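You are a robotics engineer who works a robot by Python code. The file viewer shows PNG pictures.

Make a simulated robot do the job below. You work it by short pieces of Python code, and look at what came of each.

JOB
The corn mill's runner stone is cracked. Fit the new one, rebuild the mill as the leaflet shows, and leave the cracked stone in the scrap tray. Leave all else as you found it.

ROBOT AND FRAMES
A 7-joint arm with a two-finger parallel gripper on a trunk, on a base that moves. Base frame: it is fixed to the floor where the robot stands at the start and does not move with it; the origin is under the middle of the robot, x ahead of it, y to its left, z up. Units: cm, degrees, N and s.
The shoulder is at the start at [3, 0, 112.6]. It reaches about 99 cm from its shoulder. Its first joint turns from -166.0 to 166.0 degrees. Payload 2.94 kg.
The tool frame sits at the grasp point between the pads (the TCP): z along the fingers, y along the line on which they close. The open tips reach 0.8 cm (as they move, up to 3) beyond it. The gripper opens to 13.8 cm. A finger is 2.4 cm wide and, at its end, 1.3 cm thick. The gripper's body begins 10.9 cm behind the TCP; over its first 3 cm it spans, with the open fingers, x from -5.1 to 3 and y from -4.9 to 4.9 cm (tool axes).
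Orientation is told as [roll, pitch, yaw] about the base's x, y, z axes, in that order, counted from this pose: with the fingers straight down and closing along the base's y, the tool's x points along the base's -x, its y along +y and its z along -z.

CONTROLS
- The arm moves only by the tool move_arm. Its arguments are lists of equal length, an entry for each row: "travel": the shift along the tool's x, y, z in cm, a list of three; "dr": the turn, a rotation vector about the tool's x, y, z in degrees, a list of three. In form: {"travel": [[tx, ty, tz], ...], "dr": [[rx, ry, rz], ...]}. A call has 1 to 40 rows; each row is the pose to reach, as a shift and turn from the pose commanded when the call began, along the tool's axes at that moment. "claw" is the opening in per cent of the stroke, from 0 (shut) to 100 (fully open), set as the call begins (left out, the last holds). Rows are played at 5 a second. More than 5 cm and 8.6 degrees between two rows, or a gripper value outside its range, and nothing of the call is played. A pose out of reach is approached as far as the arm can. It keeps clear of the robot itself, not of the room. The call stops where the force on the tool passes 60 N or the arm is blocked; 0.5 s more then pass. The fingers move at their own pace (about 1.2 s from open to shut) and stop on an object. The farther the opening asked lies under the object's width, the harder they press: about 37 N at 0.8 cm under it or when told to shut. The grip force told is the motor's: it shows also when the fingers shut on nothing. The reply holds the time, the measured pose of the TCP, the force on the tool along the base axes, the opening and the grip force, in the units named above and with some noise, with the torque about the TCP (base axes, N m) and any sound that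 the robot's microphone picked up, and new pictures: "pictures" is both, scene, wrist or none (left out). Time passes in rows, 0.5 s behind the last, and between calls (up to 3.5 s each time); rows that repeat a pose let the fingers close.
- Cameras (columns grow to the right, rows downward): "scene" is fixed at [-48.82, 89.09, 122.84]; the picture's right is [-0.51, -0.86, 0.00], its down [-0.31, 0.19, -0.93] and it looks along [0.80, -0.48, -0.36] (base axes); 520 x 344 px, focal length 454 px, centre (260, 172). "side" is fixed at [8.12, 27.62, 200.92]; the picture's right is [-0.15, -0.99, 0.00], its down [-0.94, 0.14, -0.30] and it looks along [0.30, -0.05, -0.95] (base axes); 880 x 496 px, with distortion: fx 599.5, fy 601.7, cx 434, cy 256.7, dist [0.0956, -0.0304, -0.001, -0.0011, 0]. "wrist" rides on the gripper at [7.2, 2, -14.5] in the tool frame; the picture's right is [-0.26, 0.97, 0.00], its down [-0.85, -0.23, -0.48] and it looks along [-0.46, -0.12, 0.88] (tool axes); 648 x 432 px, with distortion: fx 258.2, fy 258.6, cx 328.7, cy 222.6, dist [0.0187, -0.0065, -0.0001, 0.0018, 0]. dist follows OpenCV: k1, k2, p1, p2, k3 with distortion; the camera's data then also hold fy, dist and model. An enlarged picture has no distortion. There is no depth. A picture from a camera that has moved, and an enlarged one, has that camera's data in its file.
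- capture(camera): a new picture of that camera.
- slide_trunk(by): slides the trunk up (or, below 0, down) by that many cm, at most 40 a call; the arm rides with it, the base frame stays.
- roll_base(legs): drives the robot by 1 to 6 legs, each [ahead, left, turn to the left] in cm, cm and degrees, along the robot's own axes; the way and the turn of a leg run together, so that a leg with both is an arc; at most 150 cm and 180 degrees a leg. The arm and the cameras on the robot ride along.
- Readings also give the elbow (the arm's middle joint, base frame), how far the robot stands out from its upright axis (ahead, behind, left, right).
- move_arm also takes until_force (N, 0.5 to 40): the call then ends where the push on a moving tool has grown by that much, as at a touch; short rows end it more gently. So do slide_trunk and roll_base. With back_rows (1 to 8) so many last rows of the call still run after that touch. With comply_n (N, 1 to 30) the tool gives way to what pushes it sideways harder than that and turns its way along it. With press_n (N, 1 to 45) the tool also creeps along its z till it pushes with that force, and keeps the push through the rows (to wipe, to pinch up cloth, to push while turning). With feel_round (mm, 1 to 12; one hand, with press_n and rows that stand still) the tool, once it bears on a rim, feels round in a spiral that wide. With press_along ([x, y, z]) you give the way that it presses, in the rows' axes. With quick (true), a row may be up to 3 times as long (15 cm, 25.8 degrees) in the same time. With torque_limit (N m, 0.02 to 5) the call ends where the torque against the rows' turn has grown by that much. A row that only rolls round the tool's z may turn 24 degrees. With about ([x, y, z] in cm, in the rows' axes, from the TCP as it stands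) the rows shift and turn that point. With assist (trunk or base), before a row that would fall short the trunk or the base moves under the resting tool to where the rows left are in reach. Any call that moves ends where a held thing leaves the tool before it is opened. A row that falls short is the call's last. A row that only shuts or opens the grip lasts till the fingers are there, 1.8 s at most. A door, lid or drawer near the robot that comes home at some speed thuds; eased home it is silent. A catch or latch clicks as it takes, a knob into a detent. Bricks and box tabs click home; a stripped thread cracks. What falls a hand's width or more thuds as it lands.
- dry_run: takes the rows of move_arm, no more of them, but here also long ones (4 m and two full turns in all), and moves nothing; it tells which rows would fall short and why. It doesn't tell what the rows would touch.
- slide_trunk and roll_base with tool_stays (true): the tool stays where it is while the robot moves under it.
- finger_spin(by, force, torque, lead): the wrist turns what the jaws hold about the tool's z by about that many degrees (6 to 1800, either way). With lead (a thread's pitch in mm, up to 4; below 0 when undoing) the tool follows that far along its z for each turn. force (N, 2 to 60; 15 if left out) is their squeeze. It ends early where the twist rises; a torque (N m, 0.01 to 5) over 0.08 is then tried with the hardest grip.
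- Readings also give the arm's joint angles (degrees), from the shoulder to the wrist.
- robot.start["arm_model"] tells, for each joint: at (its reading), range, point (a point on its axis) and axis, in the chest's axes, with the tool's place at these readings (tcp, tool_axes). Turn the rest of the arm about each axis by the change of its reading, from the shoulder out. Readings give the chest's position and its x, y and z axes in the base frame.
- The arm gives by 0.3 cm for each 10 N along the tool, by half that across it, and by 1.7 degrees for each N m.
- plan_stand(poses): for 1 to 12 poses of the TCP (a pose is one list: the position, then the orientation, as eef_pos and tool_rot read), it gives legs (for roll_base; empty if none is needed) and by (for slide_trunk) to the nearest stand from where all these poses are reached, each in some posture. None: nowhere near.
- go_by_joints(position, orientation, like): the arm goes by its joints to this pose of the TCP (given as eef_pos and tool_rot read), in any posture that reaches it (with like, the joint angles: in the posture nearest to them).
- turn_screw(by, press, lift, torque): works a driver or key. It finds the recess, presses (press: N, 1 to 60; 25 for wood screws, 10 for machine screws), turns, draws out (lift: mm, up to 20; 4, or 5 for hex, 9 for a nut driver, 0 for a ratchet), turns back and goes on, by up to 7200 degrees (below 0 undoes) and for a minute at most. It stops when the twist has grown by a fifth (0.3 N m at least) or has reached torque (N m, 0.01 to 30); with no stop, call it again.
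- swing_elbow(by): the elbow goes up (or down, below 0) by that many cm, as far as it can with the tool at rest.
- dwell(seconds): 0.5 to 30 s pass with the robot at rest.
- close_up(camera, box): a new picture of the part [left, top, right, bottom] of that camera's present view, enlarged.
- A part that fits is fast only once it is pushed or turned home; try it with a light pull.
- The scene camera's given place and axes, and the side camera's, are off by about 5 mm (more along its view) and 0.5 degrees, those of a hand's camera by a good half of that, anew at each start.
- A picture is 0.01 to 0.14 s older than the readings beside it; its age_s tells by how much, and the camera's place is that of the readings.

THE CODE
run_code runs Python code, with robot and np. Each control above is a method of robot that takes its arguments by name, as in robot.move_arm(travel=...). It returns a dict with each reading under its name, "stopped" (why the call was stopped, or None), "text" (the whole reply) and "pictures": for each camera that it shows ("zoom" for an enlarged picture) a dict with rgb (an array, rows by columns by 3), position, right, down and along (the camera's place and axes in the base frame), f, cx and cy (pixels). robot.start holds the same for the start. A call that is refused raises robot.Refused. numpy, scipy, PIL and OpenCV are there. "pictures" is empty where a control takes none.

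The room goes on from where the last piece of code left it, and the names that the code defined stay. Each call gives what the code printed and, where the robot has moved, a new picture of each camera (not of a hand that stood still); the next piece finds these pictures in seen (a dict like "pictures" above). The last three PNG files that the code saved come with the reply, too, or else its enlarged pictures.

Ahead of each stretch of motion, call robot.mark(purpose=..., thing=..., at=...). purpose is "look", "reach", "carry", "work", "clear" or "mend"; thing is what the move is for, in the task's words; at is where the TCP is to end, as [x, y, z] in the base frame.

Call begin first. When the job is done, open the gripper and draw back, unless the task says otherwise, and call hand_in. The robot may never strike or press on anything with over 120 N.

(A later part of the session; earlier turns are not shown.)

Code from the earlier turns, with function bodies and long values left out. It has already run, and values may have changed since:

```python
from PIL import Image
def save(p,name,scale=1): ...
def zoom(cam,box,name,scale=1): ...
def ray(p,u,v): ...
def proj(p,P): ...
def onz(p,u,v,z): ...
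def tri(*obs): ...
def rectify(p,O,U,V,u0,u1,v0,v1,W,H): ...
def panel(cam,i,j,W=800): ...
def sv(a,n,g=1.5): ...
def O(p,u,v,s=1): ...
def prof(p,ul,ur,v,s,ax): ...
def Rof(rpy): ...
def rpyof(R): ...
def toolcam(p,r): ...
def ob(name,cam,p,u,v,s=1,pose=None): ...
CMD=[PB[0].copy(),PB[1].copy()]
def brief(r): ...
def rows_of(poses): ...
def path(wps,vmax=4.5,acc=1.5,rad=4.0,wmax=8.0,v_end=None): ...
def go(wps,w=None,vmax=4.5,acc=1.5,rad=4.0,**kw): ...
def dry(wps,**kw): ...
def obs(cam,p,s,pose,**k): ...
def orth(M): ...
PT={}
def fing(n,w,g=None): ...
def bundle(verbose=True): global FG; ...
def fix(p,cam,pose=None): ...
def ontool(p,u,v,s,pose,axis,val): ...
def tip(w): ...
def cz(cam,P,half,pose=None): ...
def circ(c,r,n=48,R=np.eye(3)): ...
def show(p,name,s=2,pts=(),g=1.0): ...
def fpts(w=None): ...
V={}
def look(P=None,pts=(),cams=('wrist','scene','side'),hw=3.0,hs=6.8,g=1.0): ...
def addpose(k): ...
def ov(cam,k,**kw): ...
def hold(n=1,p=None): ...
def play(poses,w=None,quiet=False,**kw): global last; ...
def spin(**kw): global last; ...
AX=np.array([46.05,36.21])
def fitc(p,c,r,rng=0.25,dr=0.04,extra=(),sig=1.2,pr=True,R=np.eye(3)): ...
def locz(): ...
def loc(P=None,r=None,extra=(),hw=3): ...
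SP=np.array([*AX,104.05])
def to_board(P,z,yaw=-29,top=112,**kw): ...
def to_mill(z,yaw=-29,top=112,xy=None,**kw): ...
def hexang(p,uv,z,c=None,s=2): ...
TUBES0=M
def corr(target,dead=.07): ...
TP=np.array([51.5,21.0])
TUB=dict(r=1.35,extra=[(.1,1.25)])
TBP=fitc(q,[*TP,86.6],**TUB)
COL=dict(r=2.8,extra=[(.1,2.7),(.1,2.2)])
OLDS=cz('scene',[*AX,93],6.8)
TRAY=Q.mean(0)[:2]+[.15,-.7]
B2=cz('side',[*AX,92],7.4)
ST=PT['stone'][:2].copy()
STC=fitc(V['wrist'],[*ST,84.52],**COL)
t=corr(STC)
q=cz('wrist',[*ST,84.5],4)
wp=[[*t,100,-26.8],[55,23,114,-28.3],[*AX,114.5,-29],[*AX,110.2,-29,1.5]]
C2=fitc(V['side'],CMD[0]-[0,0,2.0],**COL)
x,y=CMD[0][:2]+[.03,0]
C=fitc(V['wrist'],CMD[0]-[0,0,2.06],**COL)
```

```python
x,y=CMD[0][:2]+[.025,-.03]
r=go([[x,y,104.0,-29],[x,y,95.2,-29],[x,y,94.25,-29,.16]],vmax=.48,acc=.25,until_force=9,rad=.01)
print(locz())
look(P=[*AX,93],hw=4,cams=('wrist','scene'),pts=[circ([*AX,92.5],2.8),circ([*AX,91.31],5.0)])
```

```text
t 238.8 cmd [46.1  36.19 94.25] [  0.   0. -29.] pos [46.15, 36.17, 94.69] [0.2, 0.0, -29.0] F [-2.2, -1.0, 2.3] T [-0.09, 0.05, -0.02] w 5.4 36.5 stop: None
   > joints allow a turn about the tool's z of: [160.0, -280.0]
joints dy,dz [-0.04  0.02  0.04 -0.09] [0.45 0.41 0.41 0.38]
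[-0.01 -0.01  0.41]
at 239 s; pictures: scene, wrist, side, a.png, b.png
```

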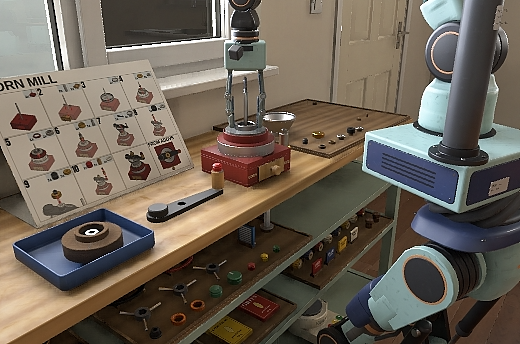

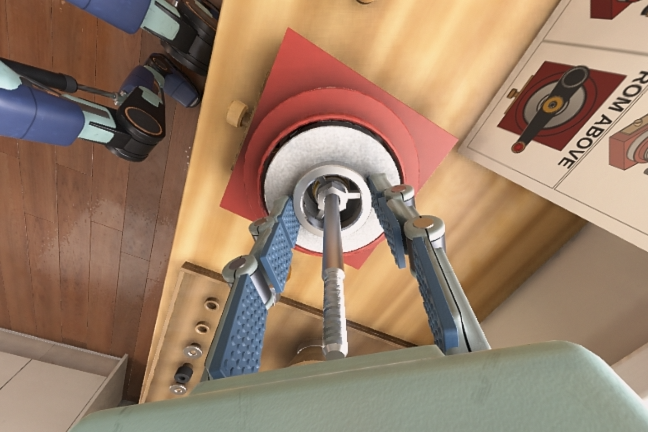

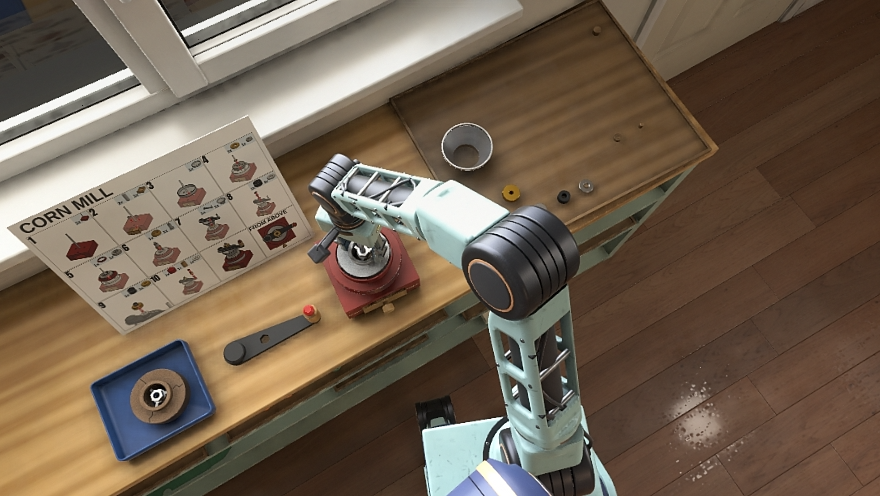

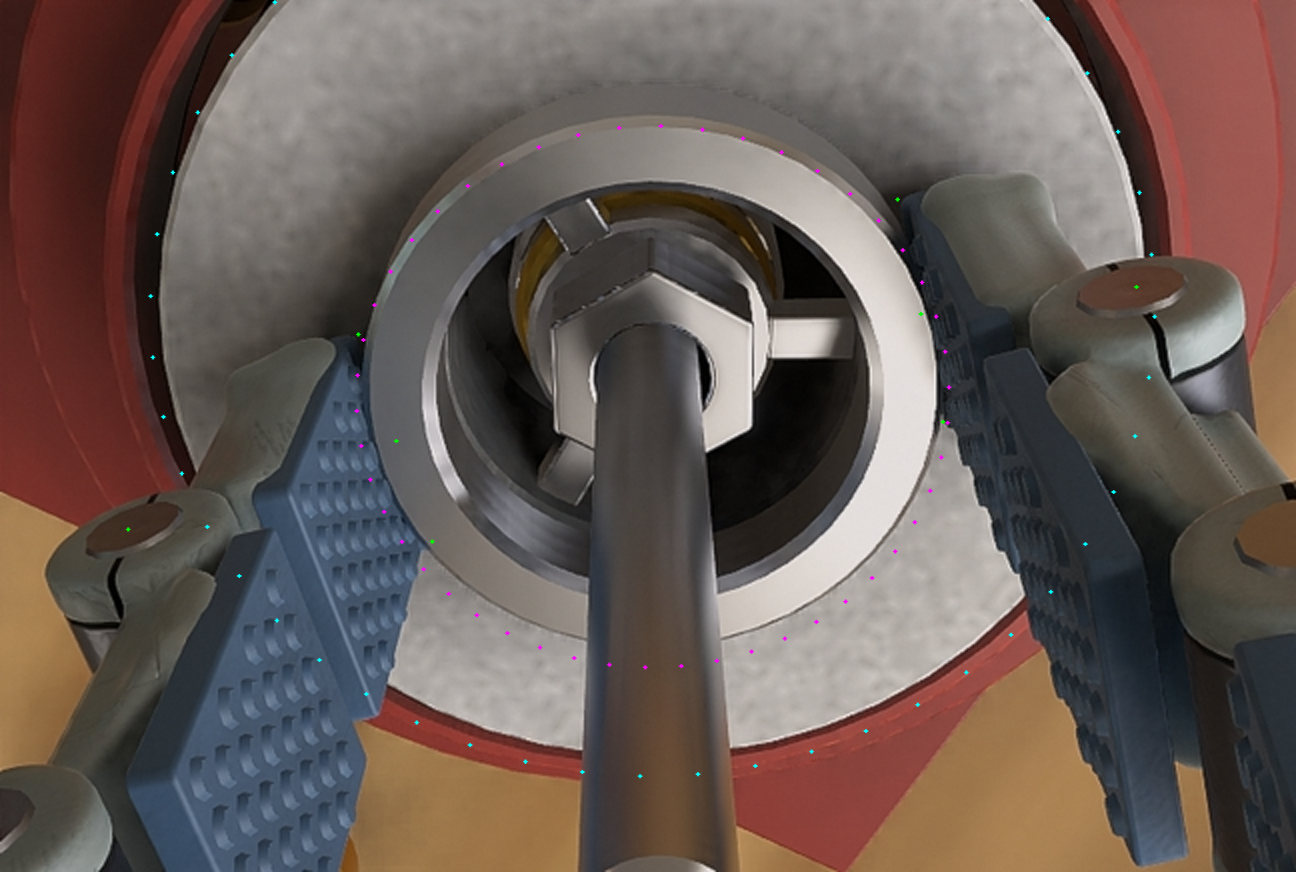

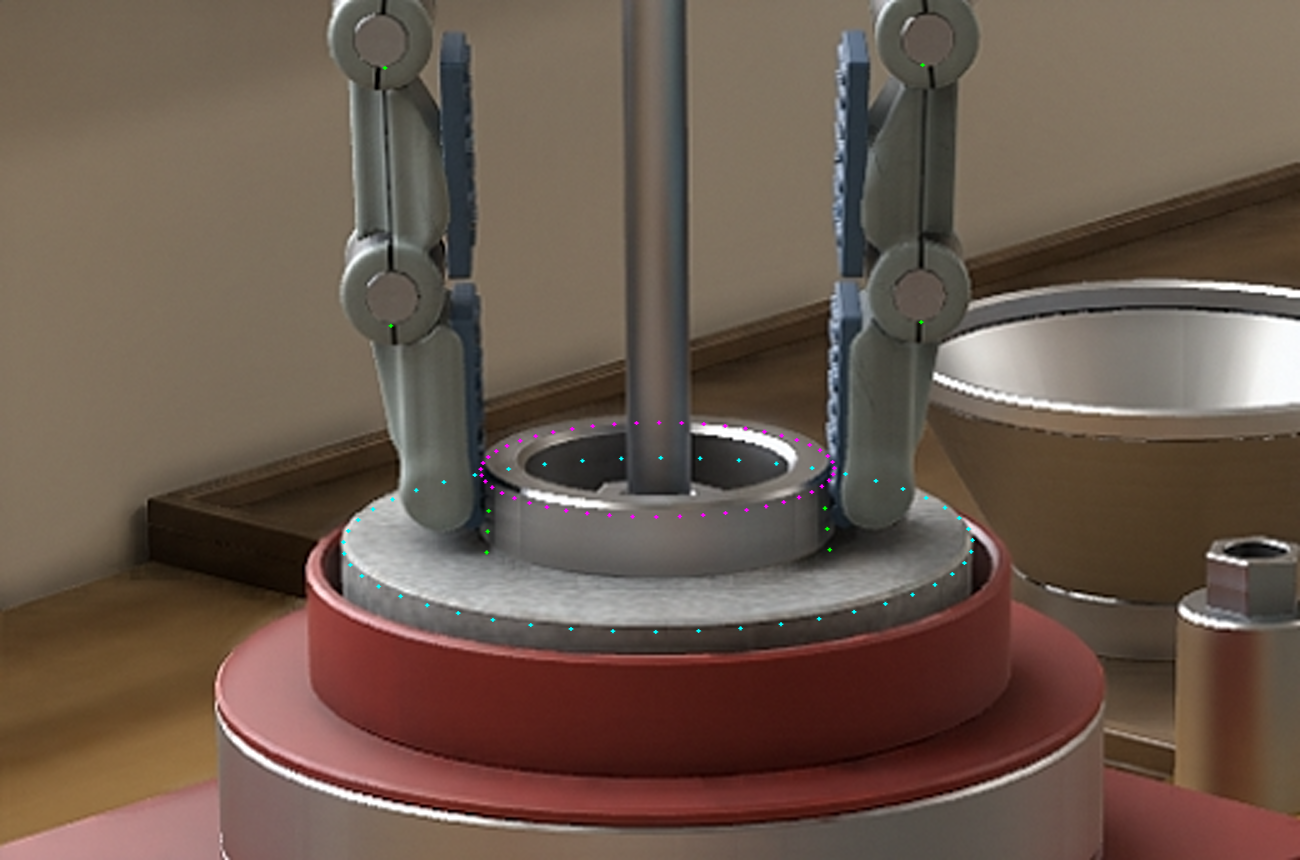

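```python
x,y=CMD[0][:2];CMD[0][2]=94.38
robot.mark(purpose='clear',thing='new runner stone',at=[float(x),float(y),96.5])
play(hold(1,[x,y,94.6])+hold(1,[x,y,94.65])+[(np.array([x,y,z]),CMD[1].copy()) for z in(95.3,96.5)],w=6.8)
robot.mark(purpose='reach',thing='drive sleeve with brass ring',at=[*map(float,TBP[:2]),86.8])
go([[x,y,112,-29],[*TBP[:2],111,-29],[*TBP[:2],86.85,-29,2.6]],w=4.4,rad=5)
loc()
V['wrist']=cz('wrist',[*TP,86.6],3);TB=fitc(V['wrist'],[*TBP[:2],86.6],**TUB);show(V['wrist'],'a.png',2,[circ(TB,1.35)])
NEWS=cz('scene',[*AX,93],6.8)
Image.fromarray(np.vstack([OLDS['rgb'][130:330],NEWS['rgb'][130:330]])).resize((1300,1000),Image.BICUBIC).save('b.png')
NEWT=cz('side',[*AX,92],7.4);show(NEWT,'c.png',1.5,[circ(SP,.3)])
```

```text
t 240.0 cmd [46.1  36.19 96.5 ] [  0.   0. -29.] pos [46.03, 36.01, 96.55] [0.2, -0.1, -29.0] F [-0.1, 0.1, 0.4] T [0.0, 0.02, 0.0] w 6.77 0.0 stop: None
   > joints allow a turn about the tool's z of: [160.0, -280.0]
t 244.4 cmd [51.45 21.03 86.85] [  0.   0. -29.] pos [51.43, 21.14, 86.83] [0.2, 0.0, -29.0] F [0.4, 0.5, -0.2] T [0.0, 0.0, -0.01] w 4.36 0.2 stop: None
   > joints allow a turn about the tool's z of: [180.0, -260.0]
joints dy,dz [ 0.05  0.13  0.19 -0.  ] [-0.14 -0.09 -0.1  -0.16]
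hand at [51.5  21.11 86.73] shift [ 0.04  0.08 -0.12]
fit [51.4  21.06 86.6 ] d [-0.05  0.03] r 1.352 score 8.08
at 244 s; pictures: scene, wrist, side, a.png, b.png, c.png
```

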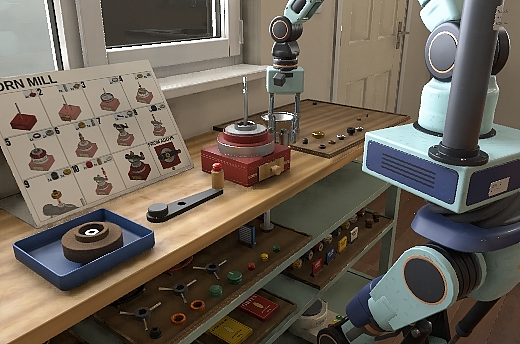

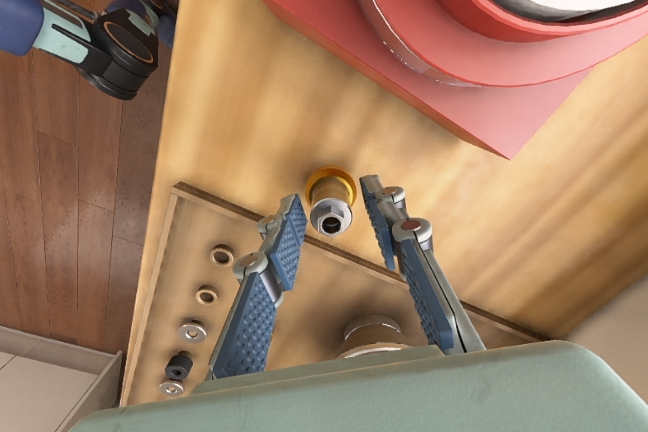

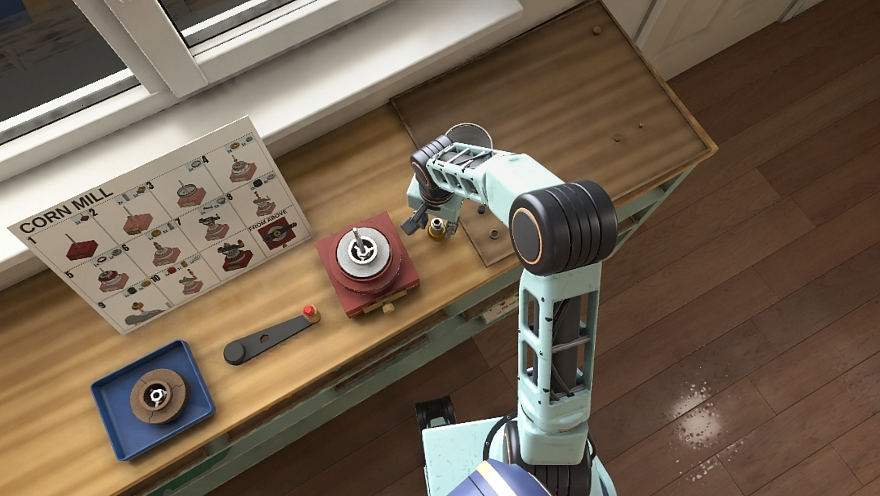

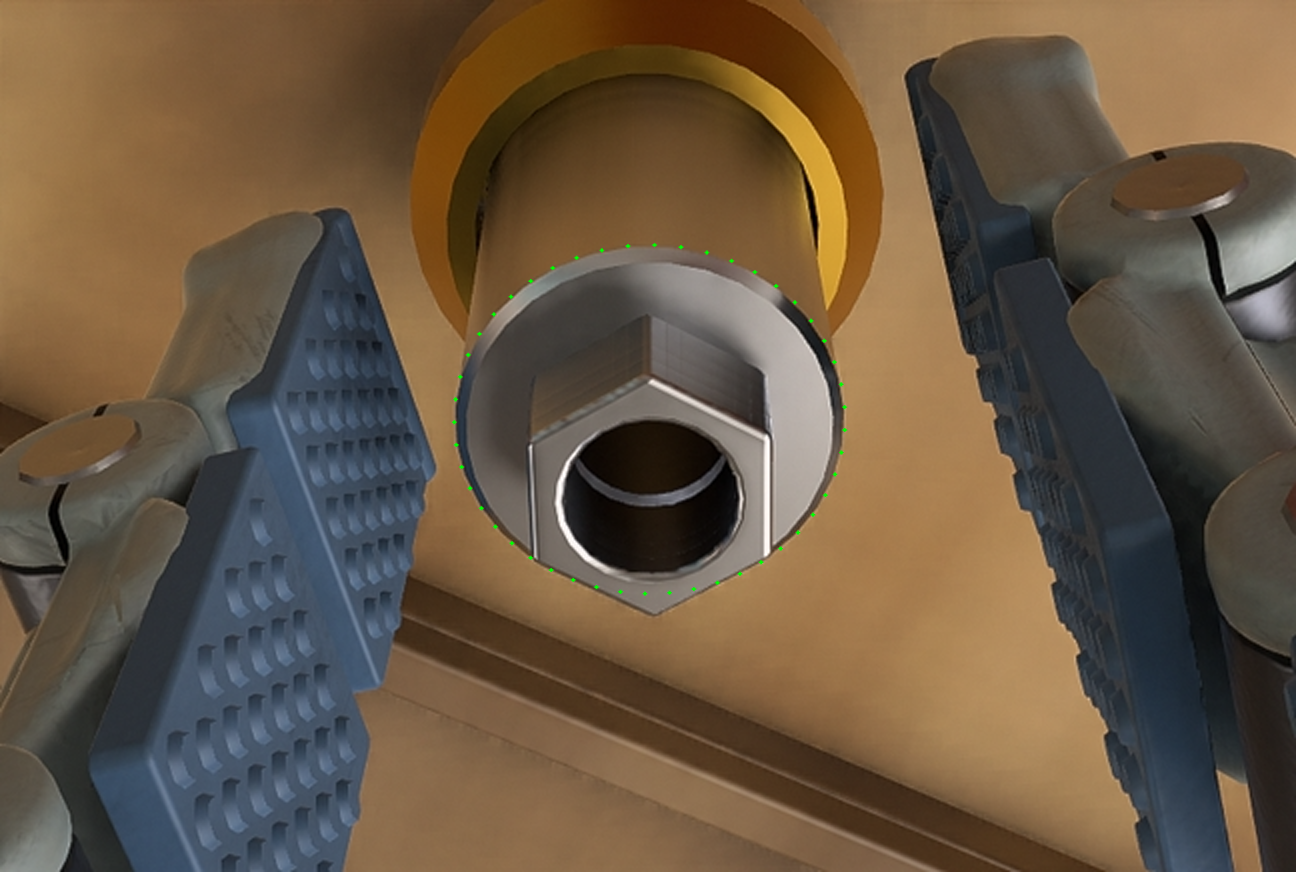

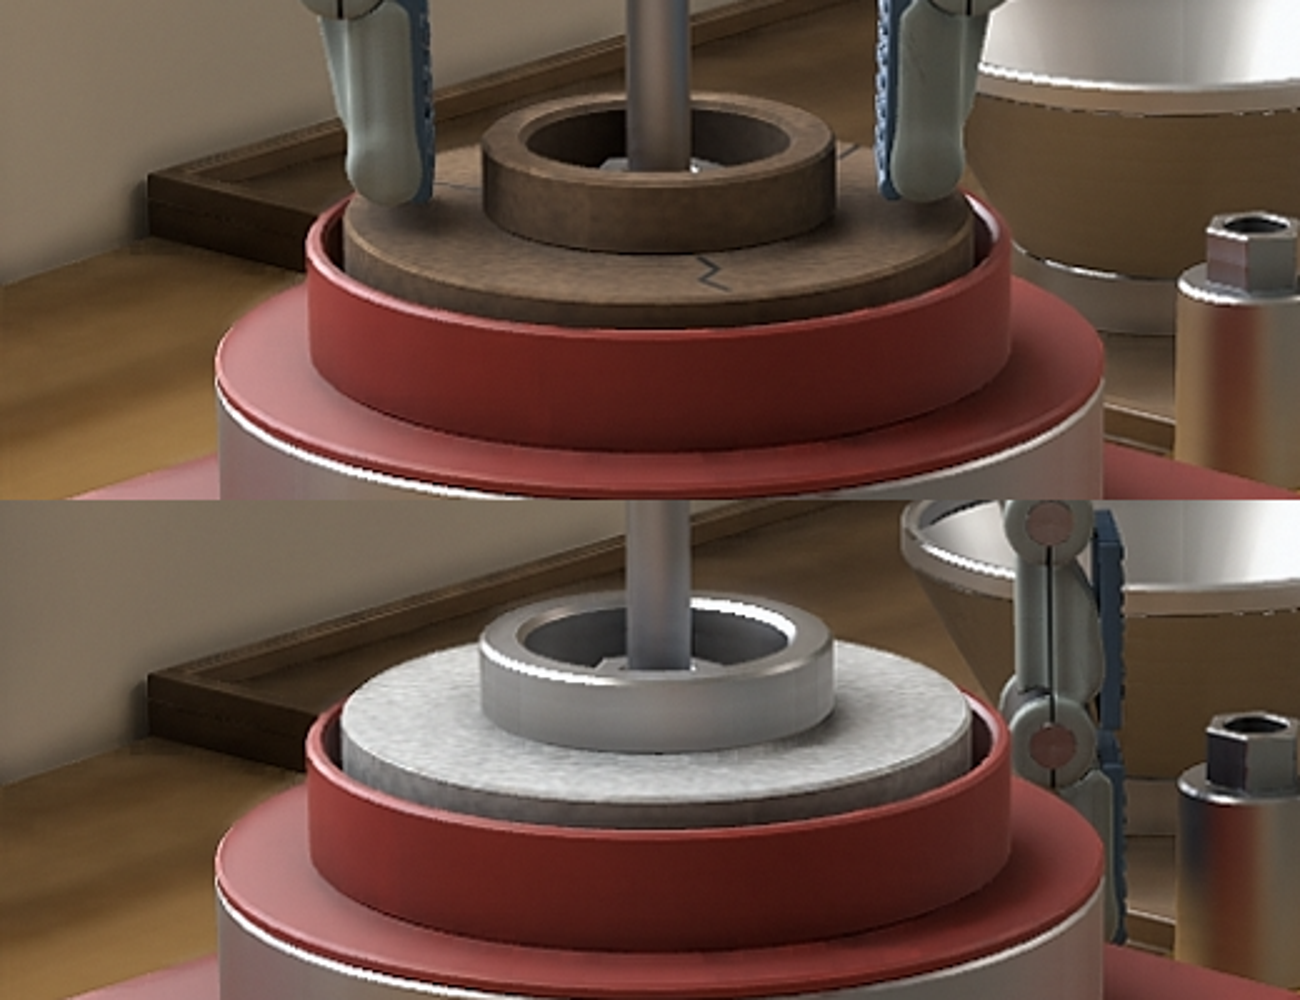

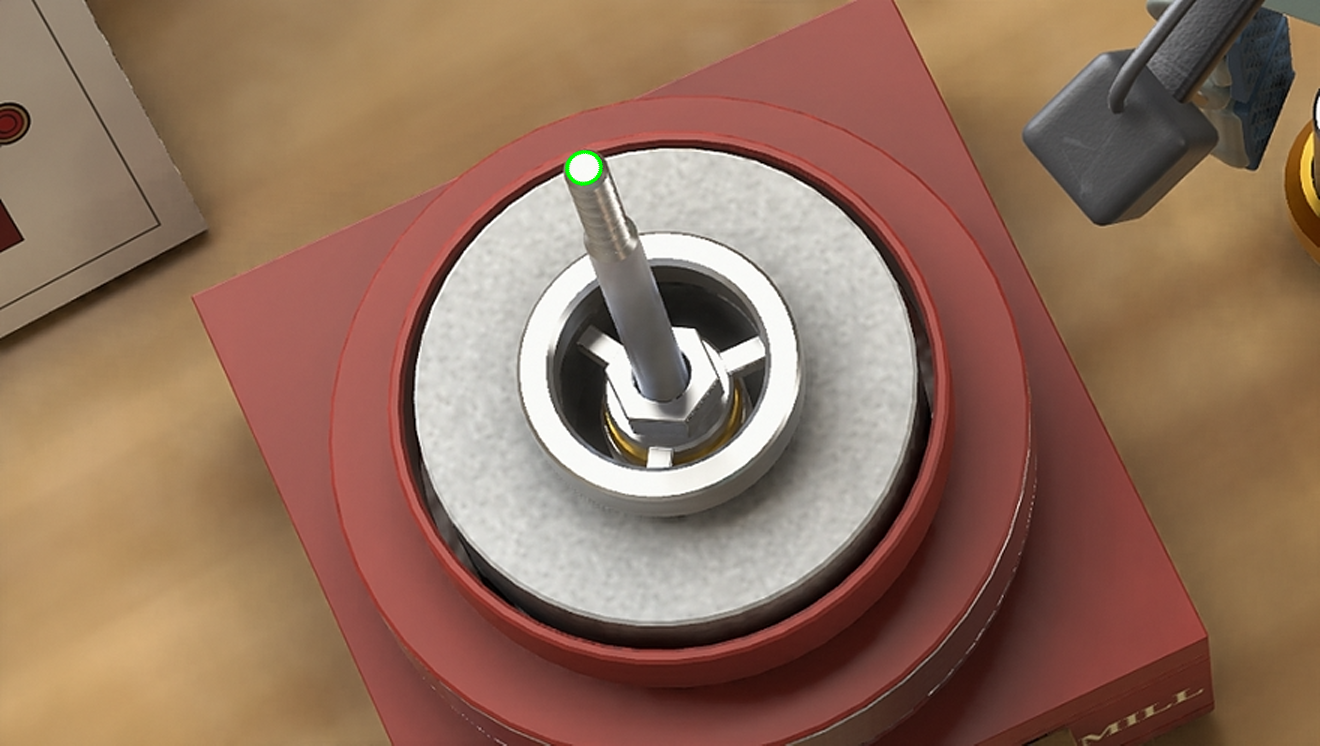

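```python
hexang(V['wrist'],[(651,376),(771,434),(771,556),(654,615),(534,559),(530,438)],87.65)
print(fitc(NEWT,[*AX,92.52],**COL))
t=corr(TB)
play(hold(3,[*t,CMD[0][2]]),w=1.95);ZG=CMD[0][2]
robot.mark(purpose='carry',thing='drive sleeve with brass ring',at=[*map(float,AX),97.7])
go([[*t,113,-29],[*AX,115.5,-29],[*AX,111.5,-29,1.5]],rad=5,acc=1.2)
loc()
look(P=CMD[0]-[0,0,3],hw=4.5,pts=[circ(SP,.3),circ(CMD[0]-[0,0,.13],1.35)])
C=fitc(V['wrist'],CMD[0]-[0,0,.13],**TUB);print('in hand',CMD[1].T@(C-CMD[0]))
C2=fitc(V['side'],CMD[0]-[0,0,4.19],2.0,extra=[(.59,1.66)]);print('side ring',C2-SP)
C3=fitc(V['scene'],CMD[0]-[0,0,6.65],1.71);print('scene bottom',C3-SP)
q=cz('wrist',[*AX,91],7);C4=fitc(q,[*AX,90.93],5.55,extra=[(0,5.35)],dr=.08)
```

```text
hex centre [51.4  21.07] r [0.88 0.9  0.9  0.89 0.9  0.9 ] corner azimuth mod 60: 17.2
fit [46.13 36.2  92.52] d [ 0.08 -0.01] r 2.816 score 17.69
[46.13 36.2  92.52]
t 245.6 cmd [51.46 21.09 86.73] [  0.   0. -29.] pos [51.32, 21.01, 86.83] [0.2, 0.0, -29.0] F [-0.1, -0.4, 0.0] T [-0.02, -0.04, 0.02] w 2.61 28.5 stop: None
   > mean force: [-0.05, 0.14, 0.06]
   > joints allow a turn about the tool's z of: [180.0, -260.0]
t 249.4 cmd [ 46.05  36.21 111.5 ] [  0.   0. -29.] pos [45.97, 35.9, 111.75] [0.1, 0.0, -29.0] F [1.0, 0.8, -0.8] T [0.0, 0.02, -0.01] w 2.61 29.0 stop: None
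   > joints allow a turn about the tool's z of: [110.0, -280.0]
joints dy,dz [-0.19 -0.05 -0.1  -0.19] [0.14 0.17 0.1  0.1 ]
hand at [ 45.98  36.09 111.63] shift [-0.07 -0.12  0.13]
fit [ 45.94  36.14 111.5 ] d [-0.05  0.05] r 1.353 score 8.62
in hand [0.07 0.02 0.13]
fit [ 46.05  36.02 107.44] d [ 0.07 -0.07] r 1.999 score 3.42
side ring [ 0.   -0.19  3.39]
fit [ 45.68  36.27 104.98] d [-0.3   0.18] r 1.670 score 2.45
scene bottom [-0.37  0.06  0.93]
fit [46.   36.27 90.93] d [-0.05  0.06] r 5.555 score 6.62
at 249 s; pictures: scene, wrist, side, a.png, b.png, c.png
```

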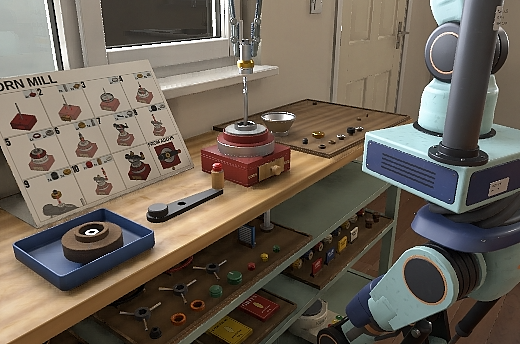

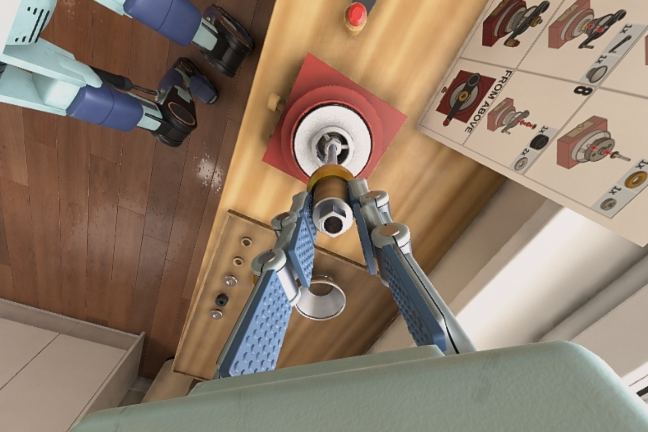

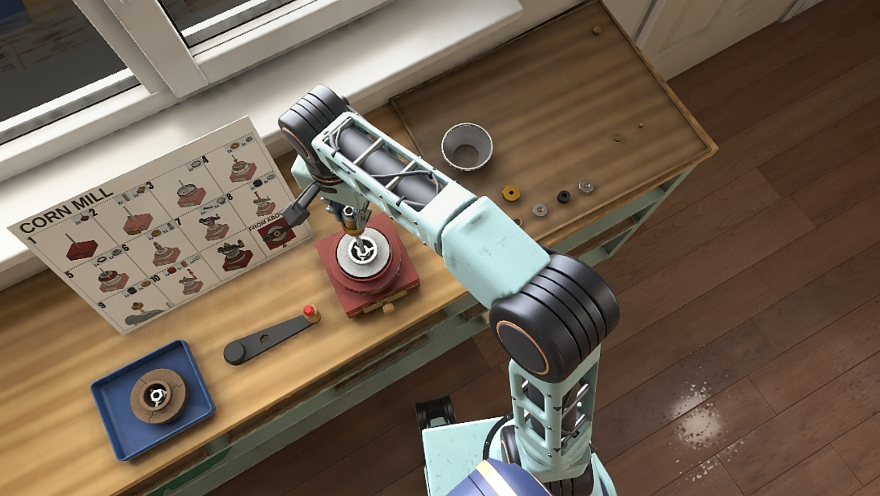

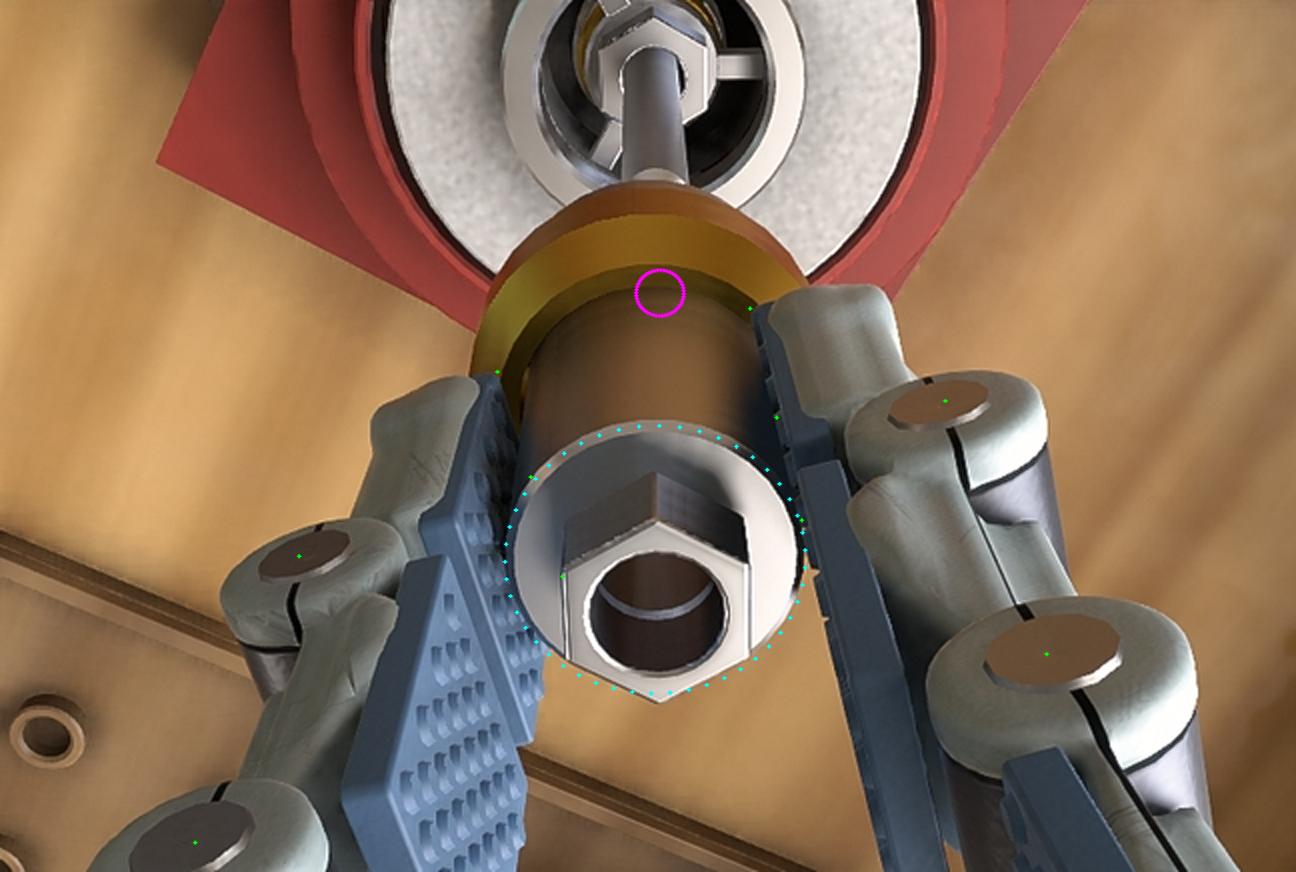

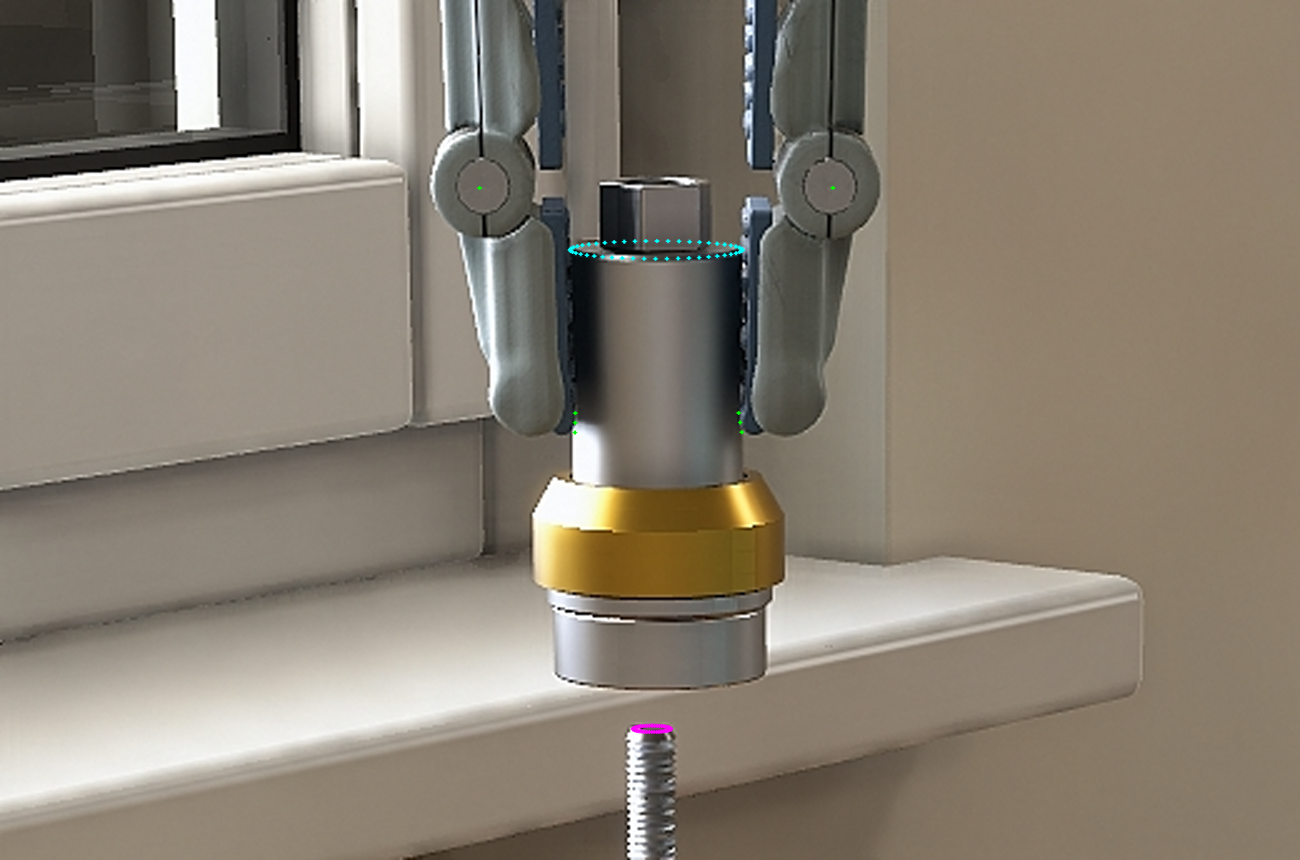

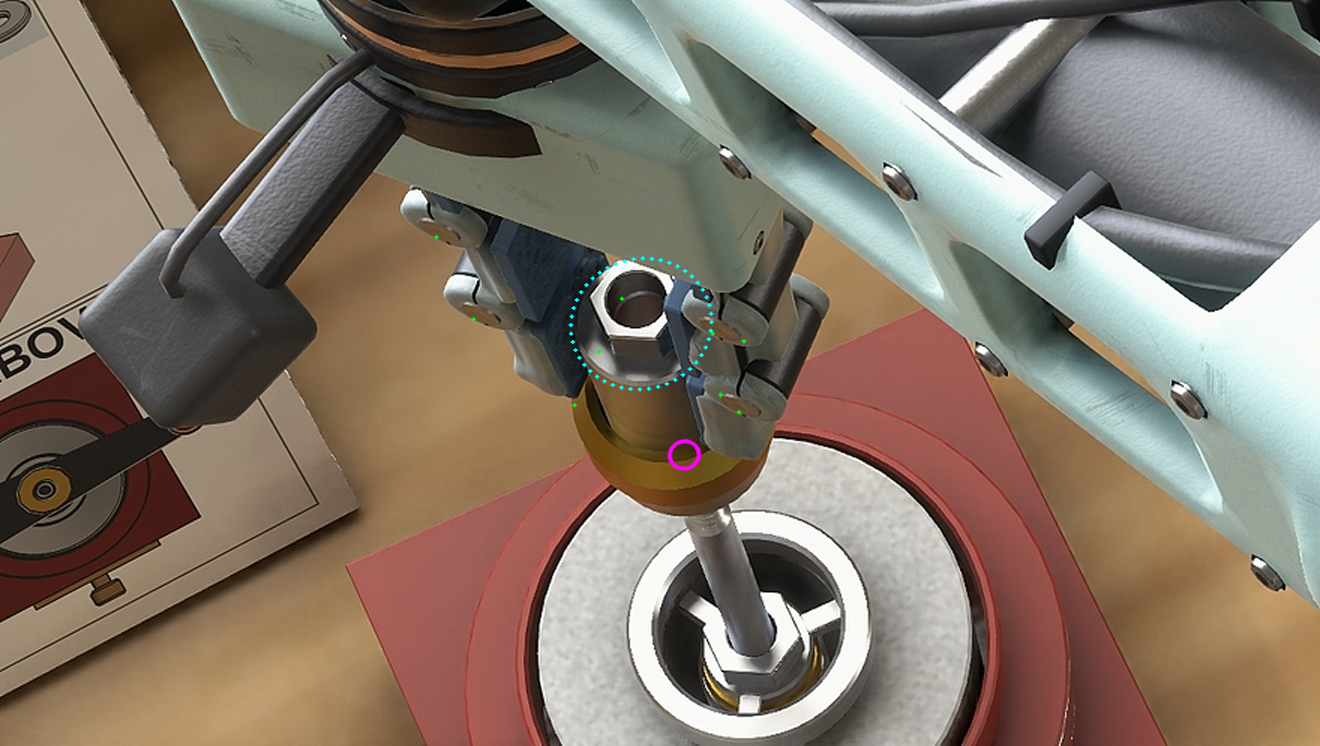

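```python
print(fitc(V['side'],CMD[0]+[0,0,.92],.575)-SP)
hexang(V['wrist'],[(653,17),(707,42),(707,88),(600,91),(599,44)],92.15,np.array(fitc(q,[*AX,92.52],**COL)[:2]))
x,y=CMD[0][:2]+[.03,.10]
r=go([[x,y,110.8,-29],[x,y,99.4,-29]],vmax=.48,acc=.25,until_force=6,rad=.01)
loc(SP,.3)
look(P=[*AX,96.5],hw=3.5,cams=('wrist','scene'),pts=[circ(SP,.3)])
C=fitc(V['wrist'],CMD[0]-[0,0,.15],**TUB);print('tube',C-SP)
```

```text
fit [ 46.06  36.05 112.55] d [ 0.08 -0.04] r 0.590 score 8.98
[ 0.01 -0.16  8.5 ]
fit [46.03 36.25 92.52] d [-0.02  0.04] r 2.814 score 10.83
hex centre [46.03 36.25] r [1.14 1.2  1.   0.99 1.19] corner azimuth mod 60: 16.0
t 255.3 cmd [46.01 36.19 99.4 ] [  0.   0. -29.] pos [46.09, 36.28, 99.35] [0.1, 0.0, -29.0] F [-0.1, -0.1, -1.1] T [0.02, 0.02, -0.01] w 2.61 28.8 stop: None
   > joints allow a turn about the tool's z of: [110.0, -280.0]
joints dy,dz [0.   0.11 0.11 0.01] [-0.02 -0.03 -0.07 -0.08]
fit [ 45.99  36.23 104.05] d [-0.06  0.02] r 0.293 score 3.00
hand at [46.1  36.22 99.35] shift [ 0.09  0.02 -0.05]
fit [46.06 36.26 99.2 ] d [-0.04  0.04] r 1.357 score 7.96
tube [ 0.01  0.05 -4.85]
at 255 s; pictures: scene, wrist, side, a.png, b.png
```

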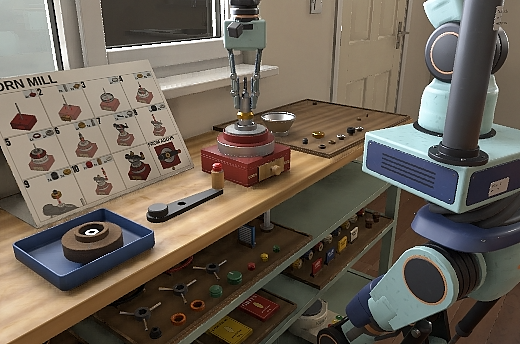

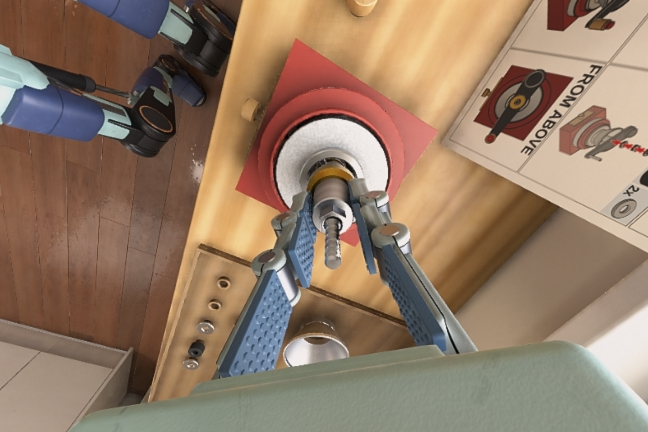

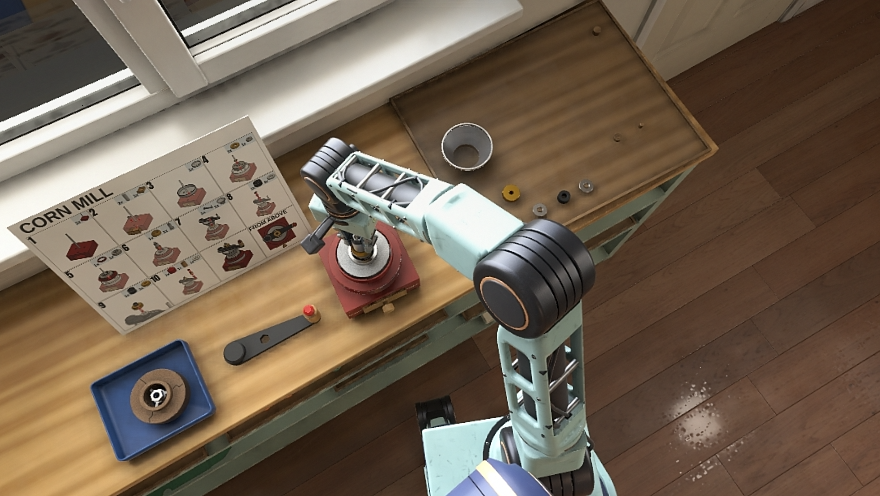

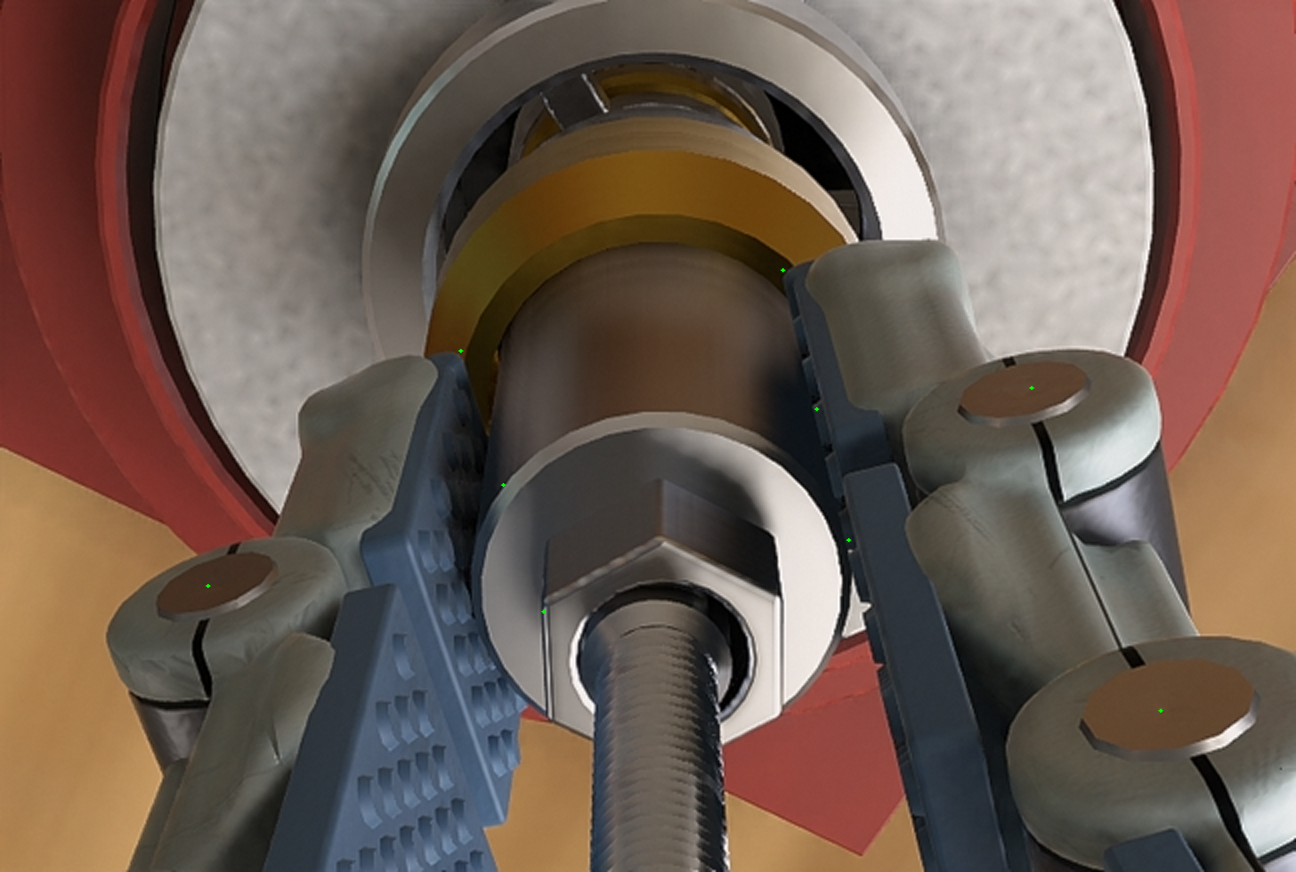

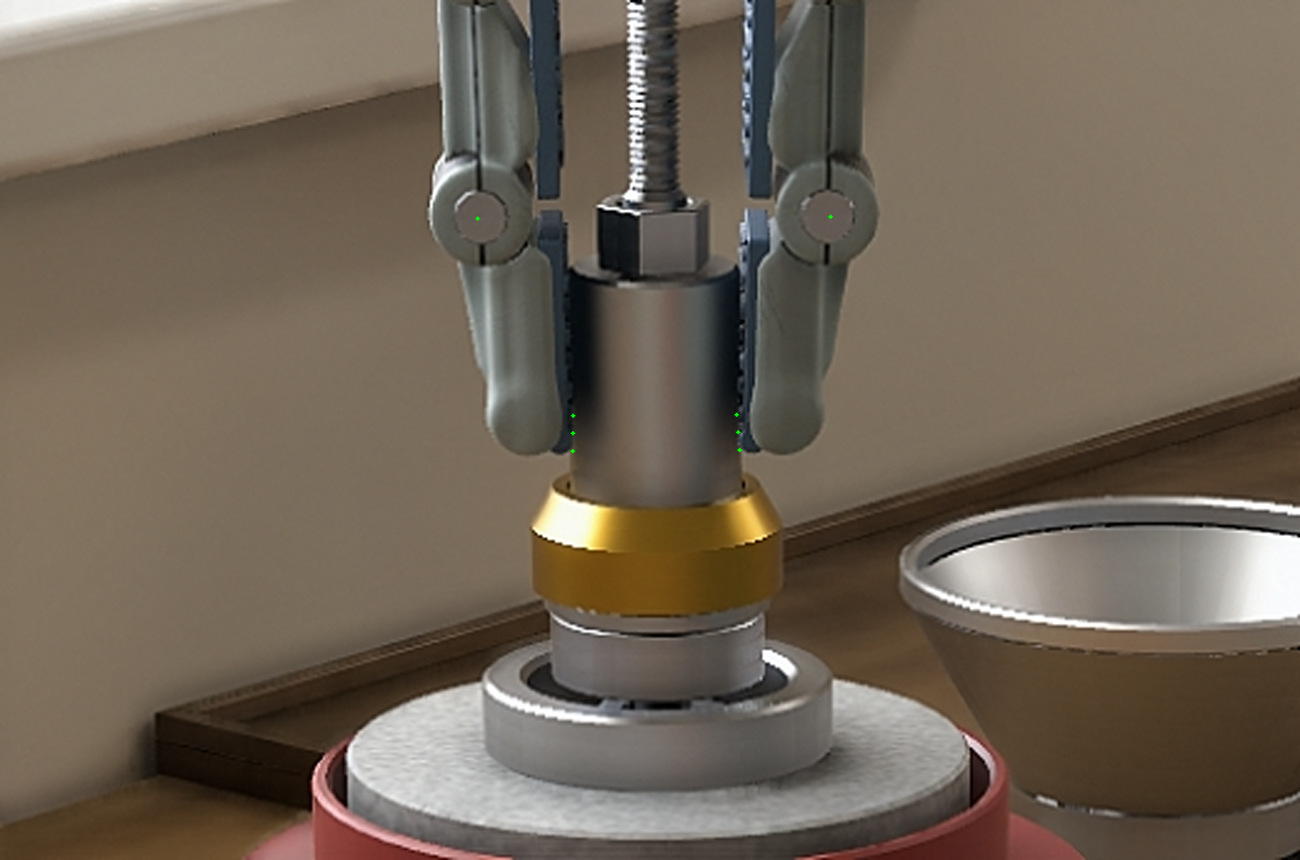

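```python
x,y=CMD[0][:2]+[.01,-.01]
r=go([[x,y,97.45,-29]],vmax=.18,acc=.2,until_force=6)
print(locz())
S=cz('scene',[*AX,96],7)
Image.fromarray(np.hstack([TUBES0['rgb'][:,130:390],S['rgb'][:,130:390]])).resize((1300,860),Image.BICUBIC).save('b.png')
```

```text
t 258.5 cmd [46.11 36.21 97.82] [  0.   0. -29.] pos [46.05, 36.21, 97.82] [0.2, 0.0, -29.0] F [0.7, -0.1, -0.1] T [0.02, 0.01, 0.01] w 2.61 29.2 stop: stopped in row 12: the force on the tool changed by as much as was asked; the commanded pose now lies on the row's line, as far along as the tool got
   > joints allow a turn about the tool's z of: [160.0, -280.0]
   > stopped in row 12: the force on the tool changed by as much as was asked; the commanded pose now lies on the row's line, as far along as the tool got
joints dy,dz [-0.05  0.04  0.03 -0.07] [-0.06 -0.01 -0.07 -0.1 ]
[-0.01 -0.01 -0.06]
at 258 s; pictures: scene, wrist, side, b.png
```

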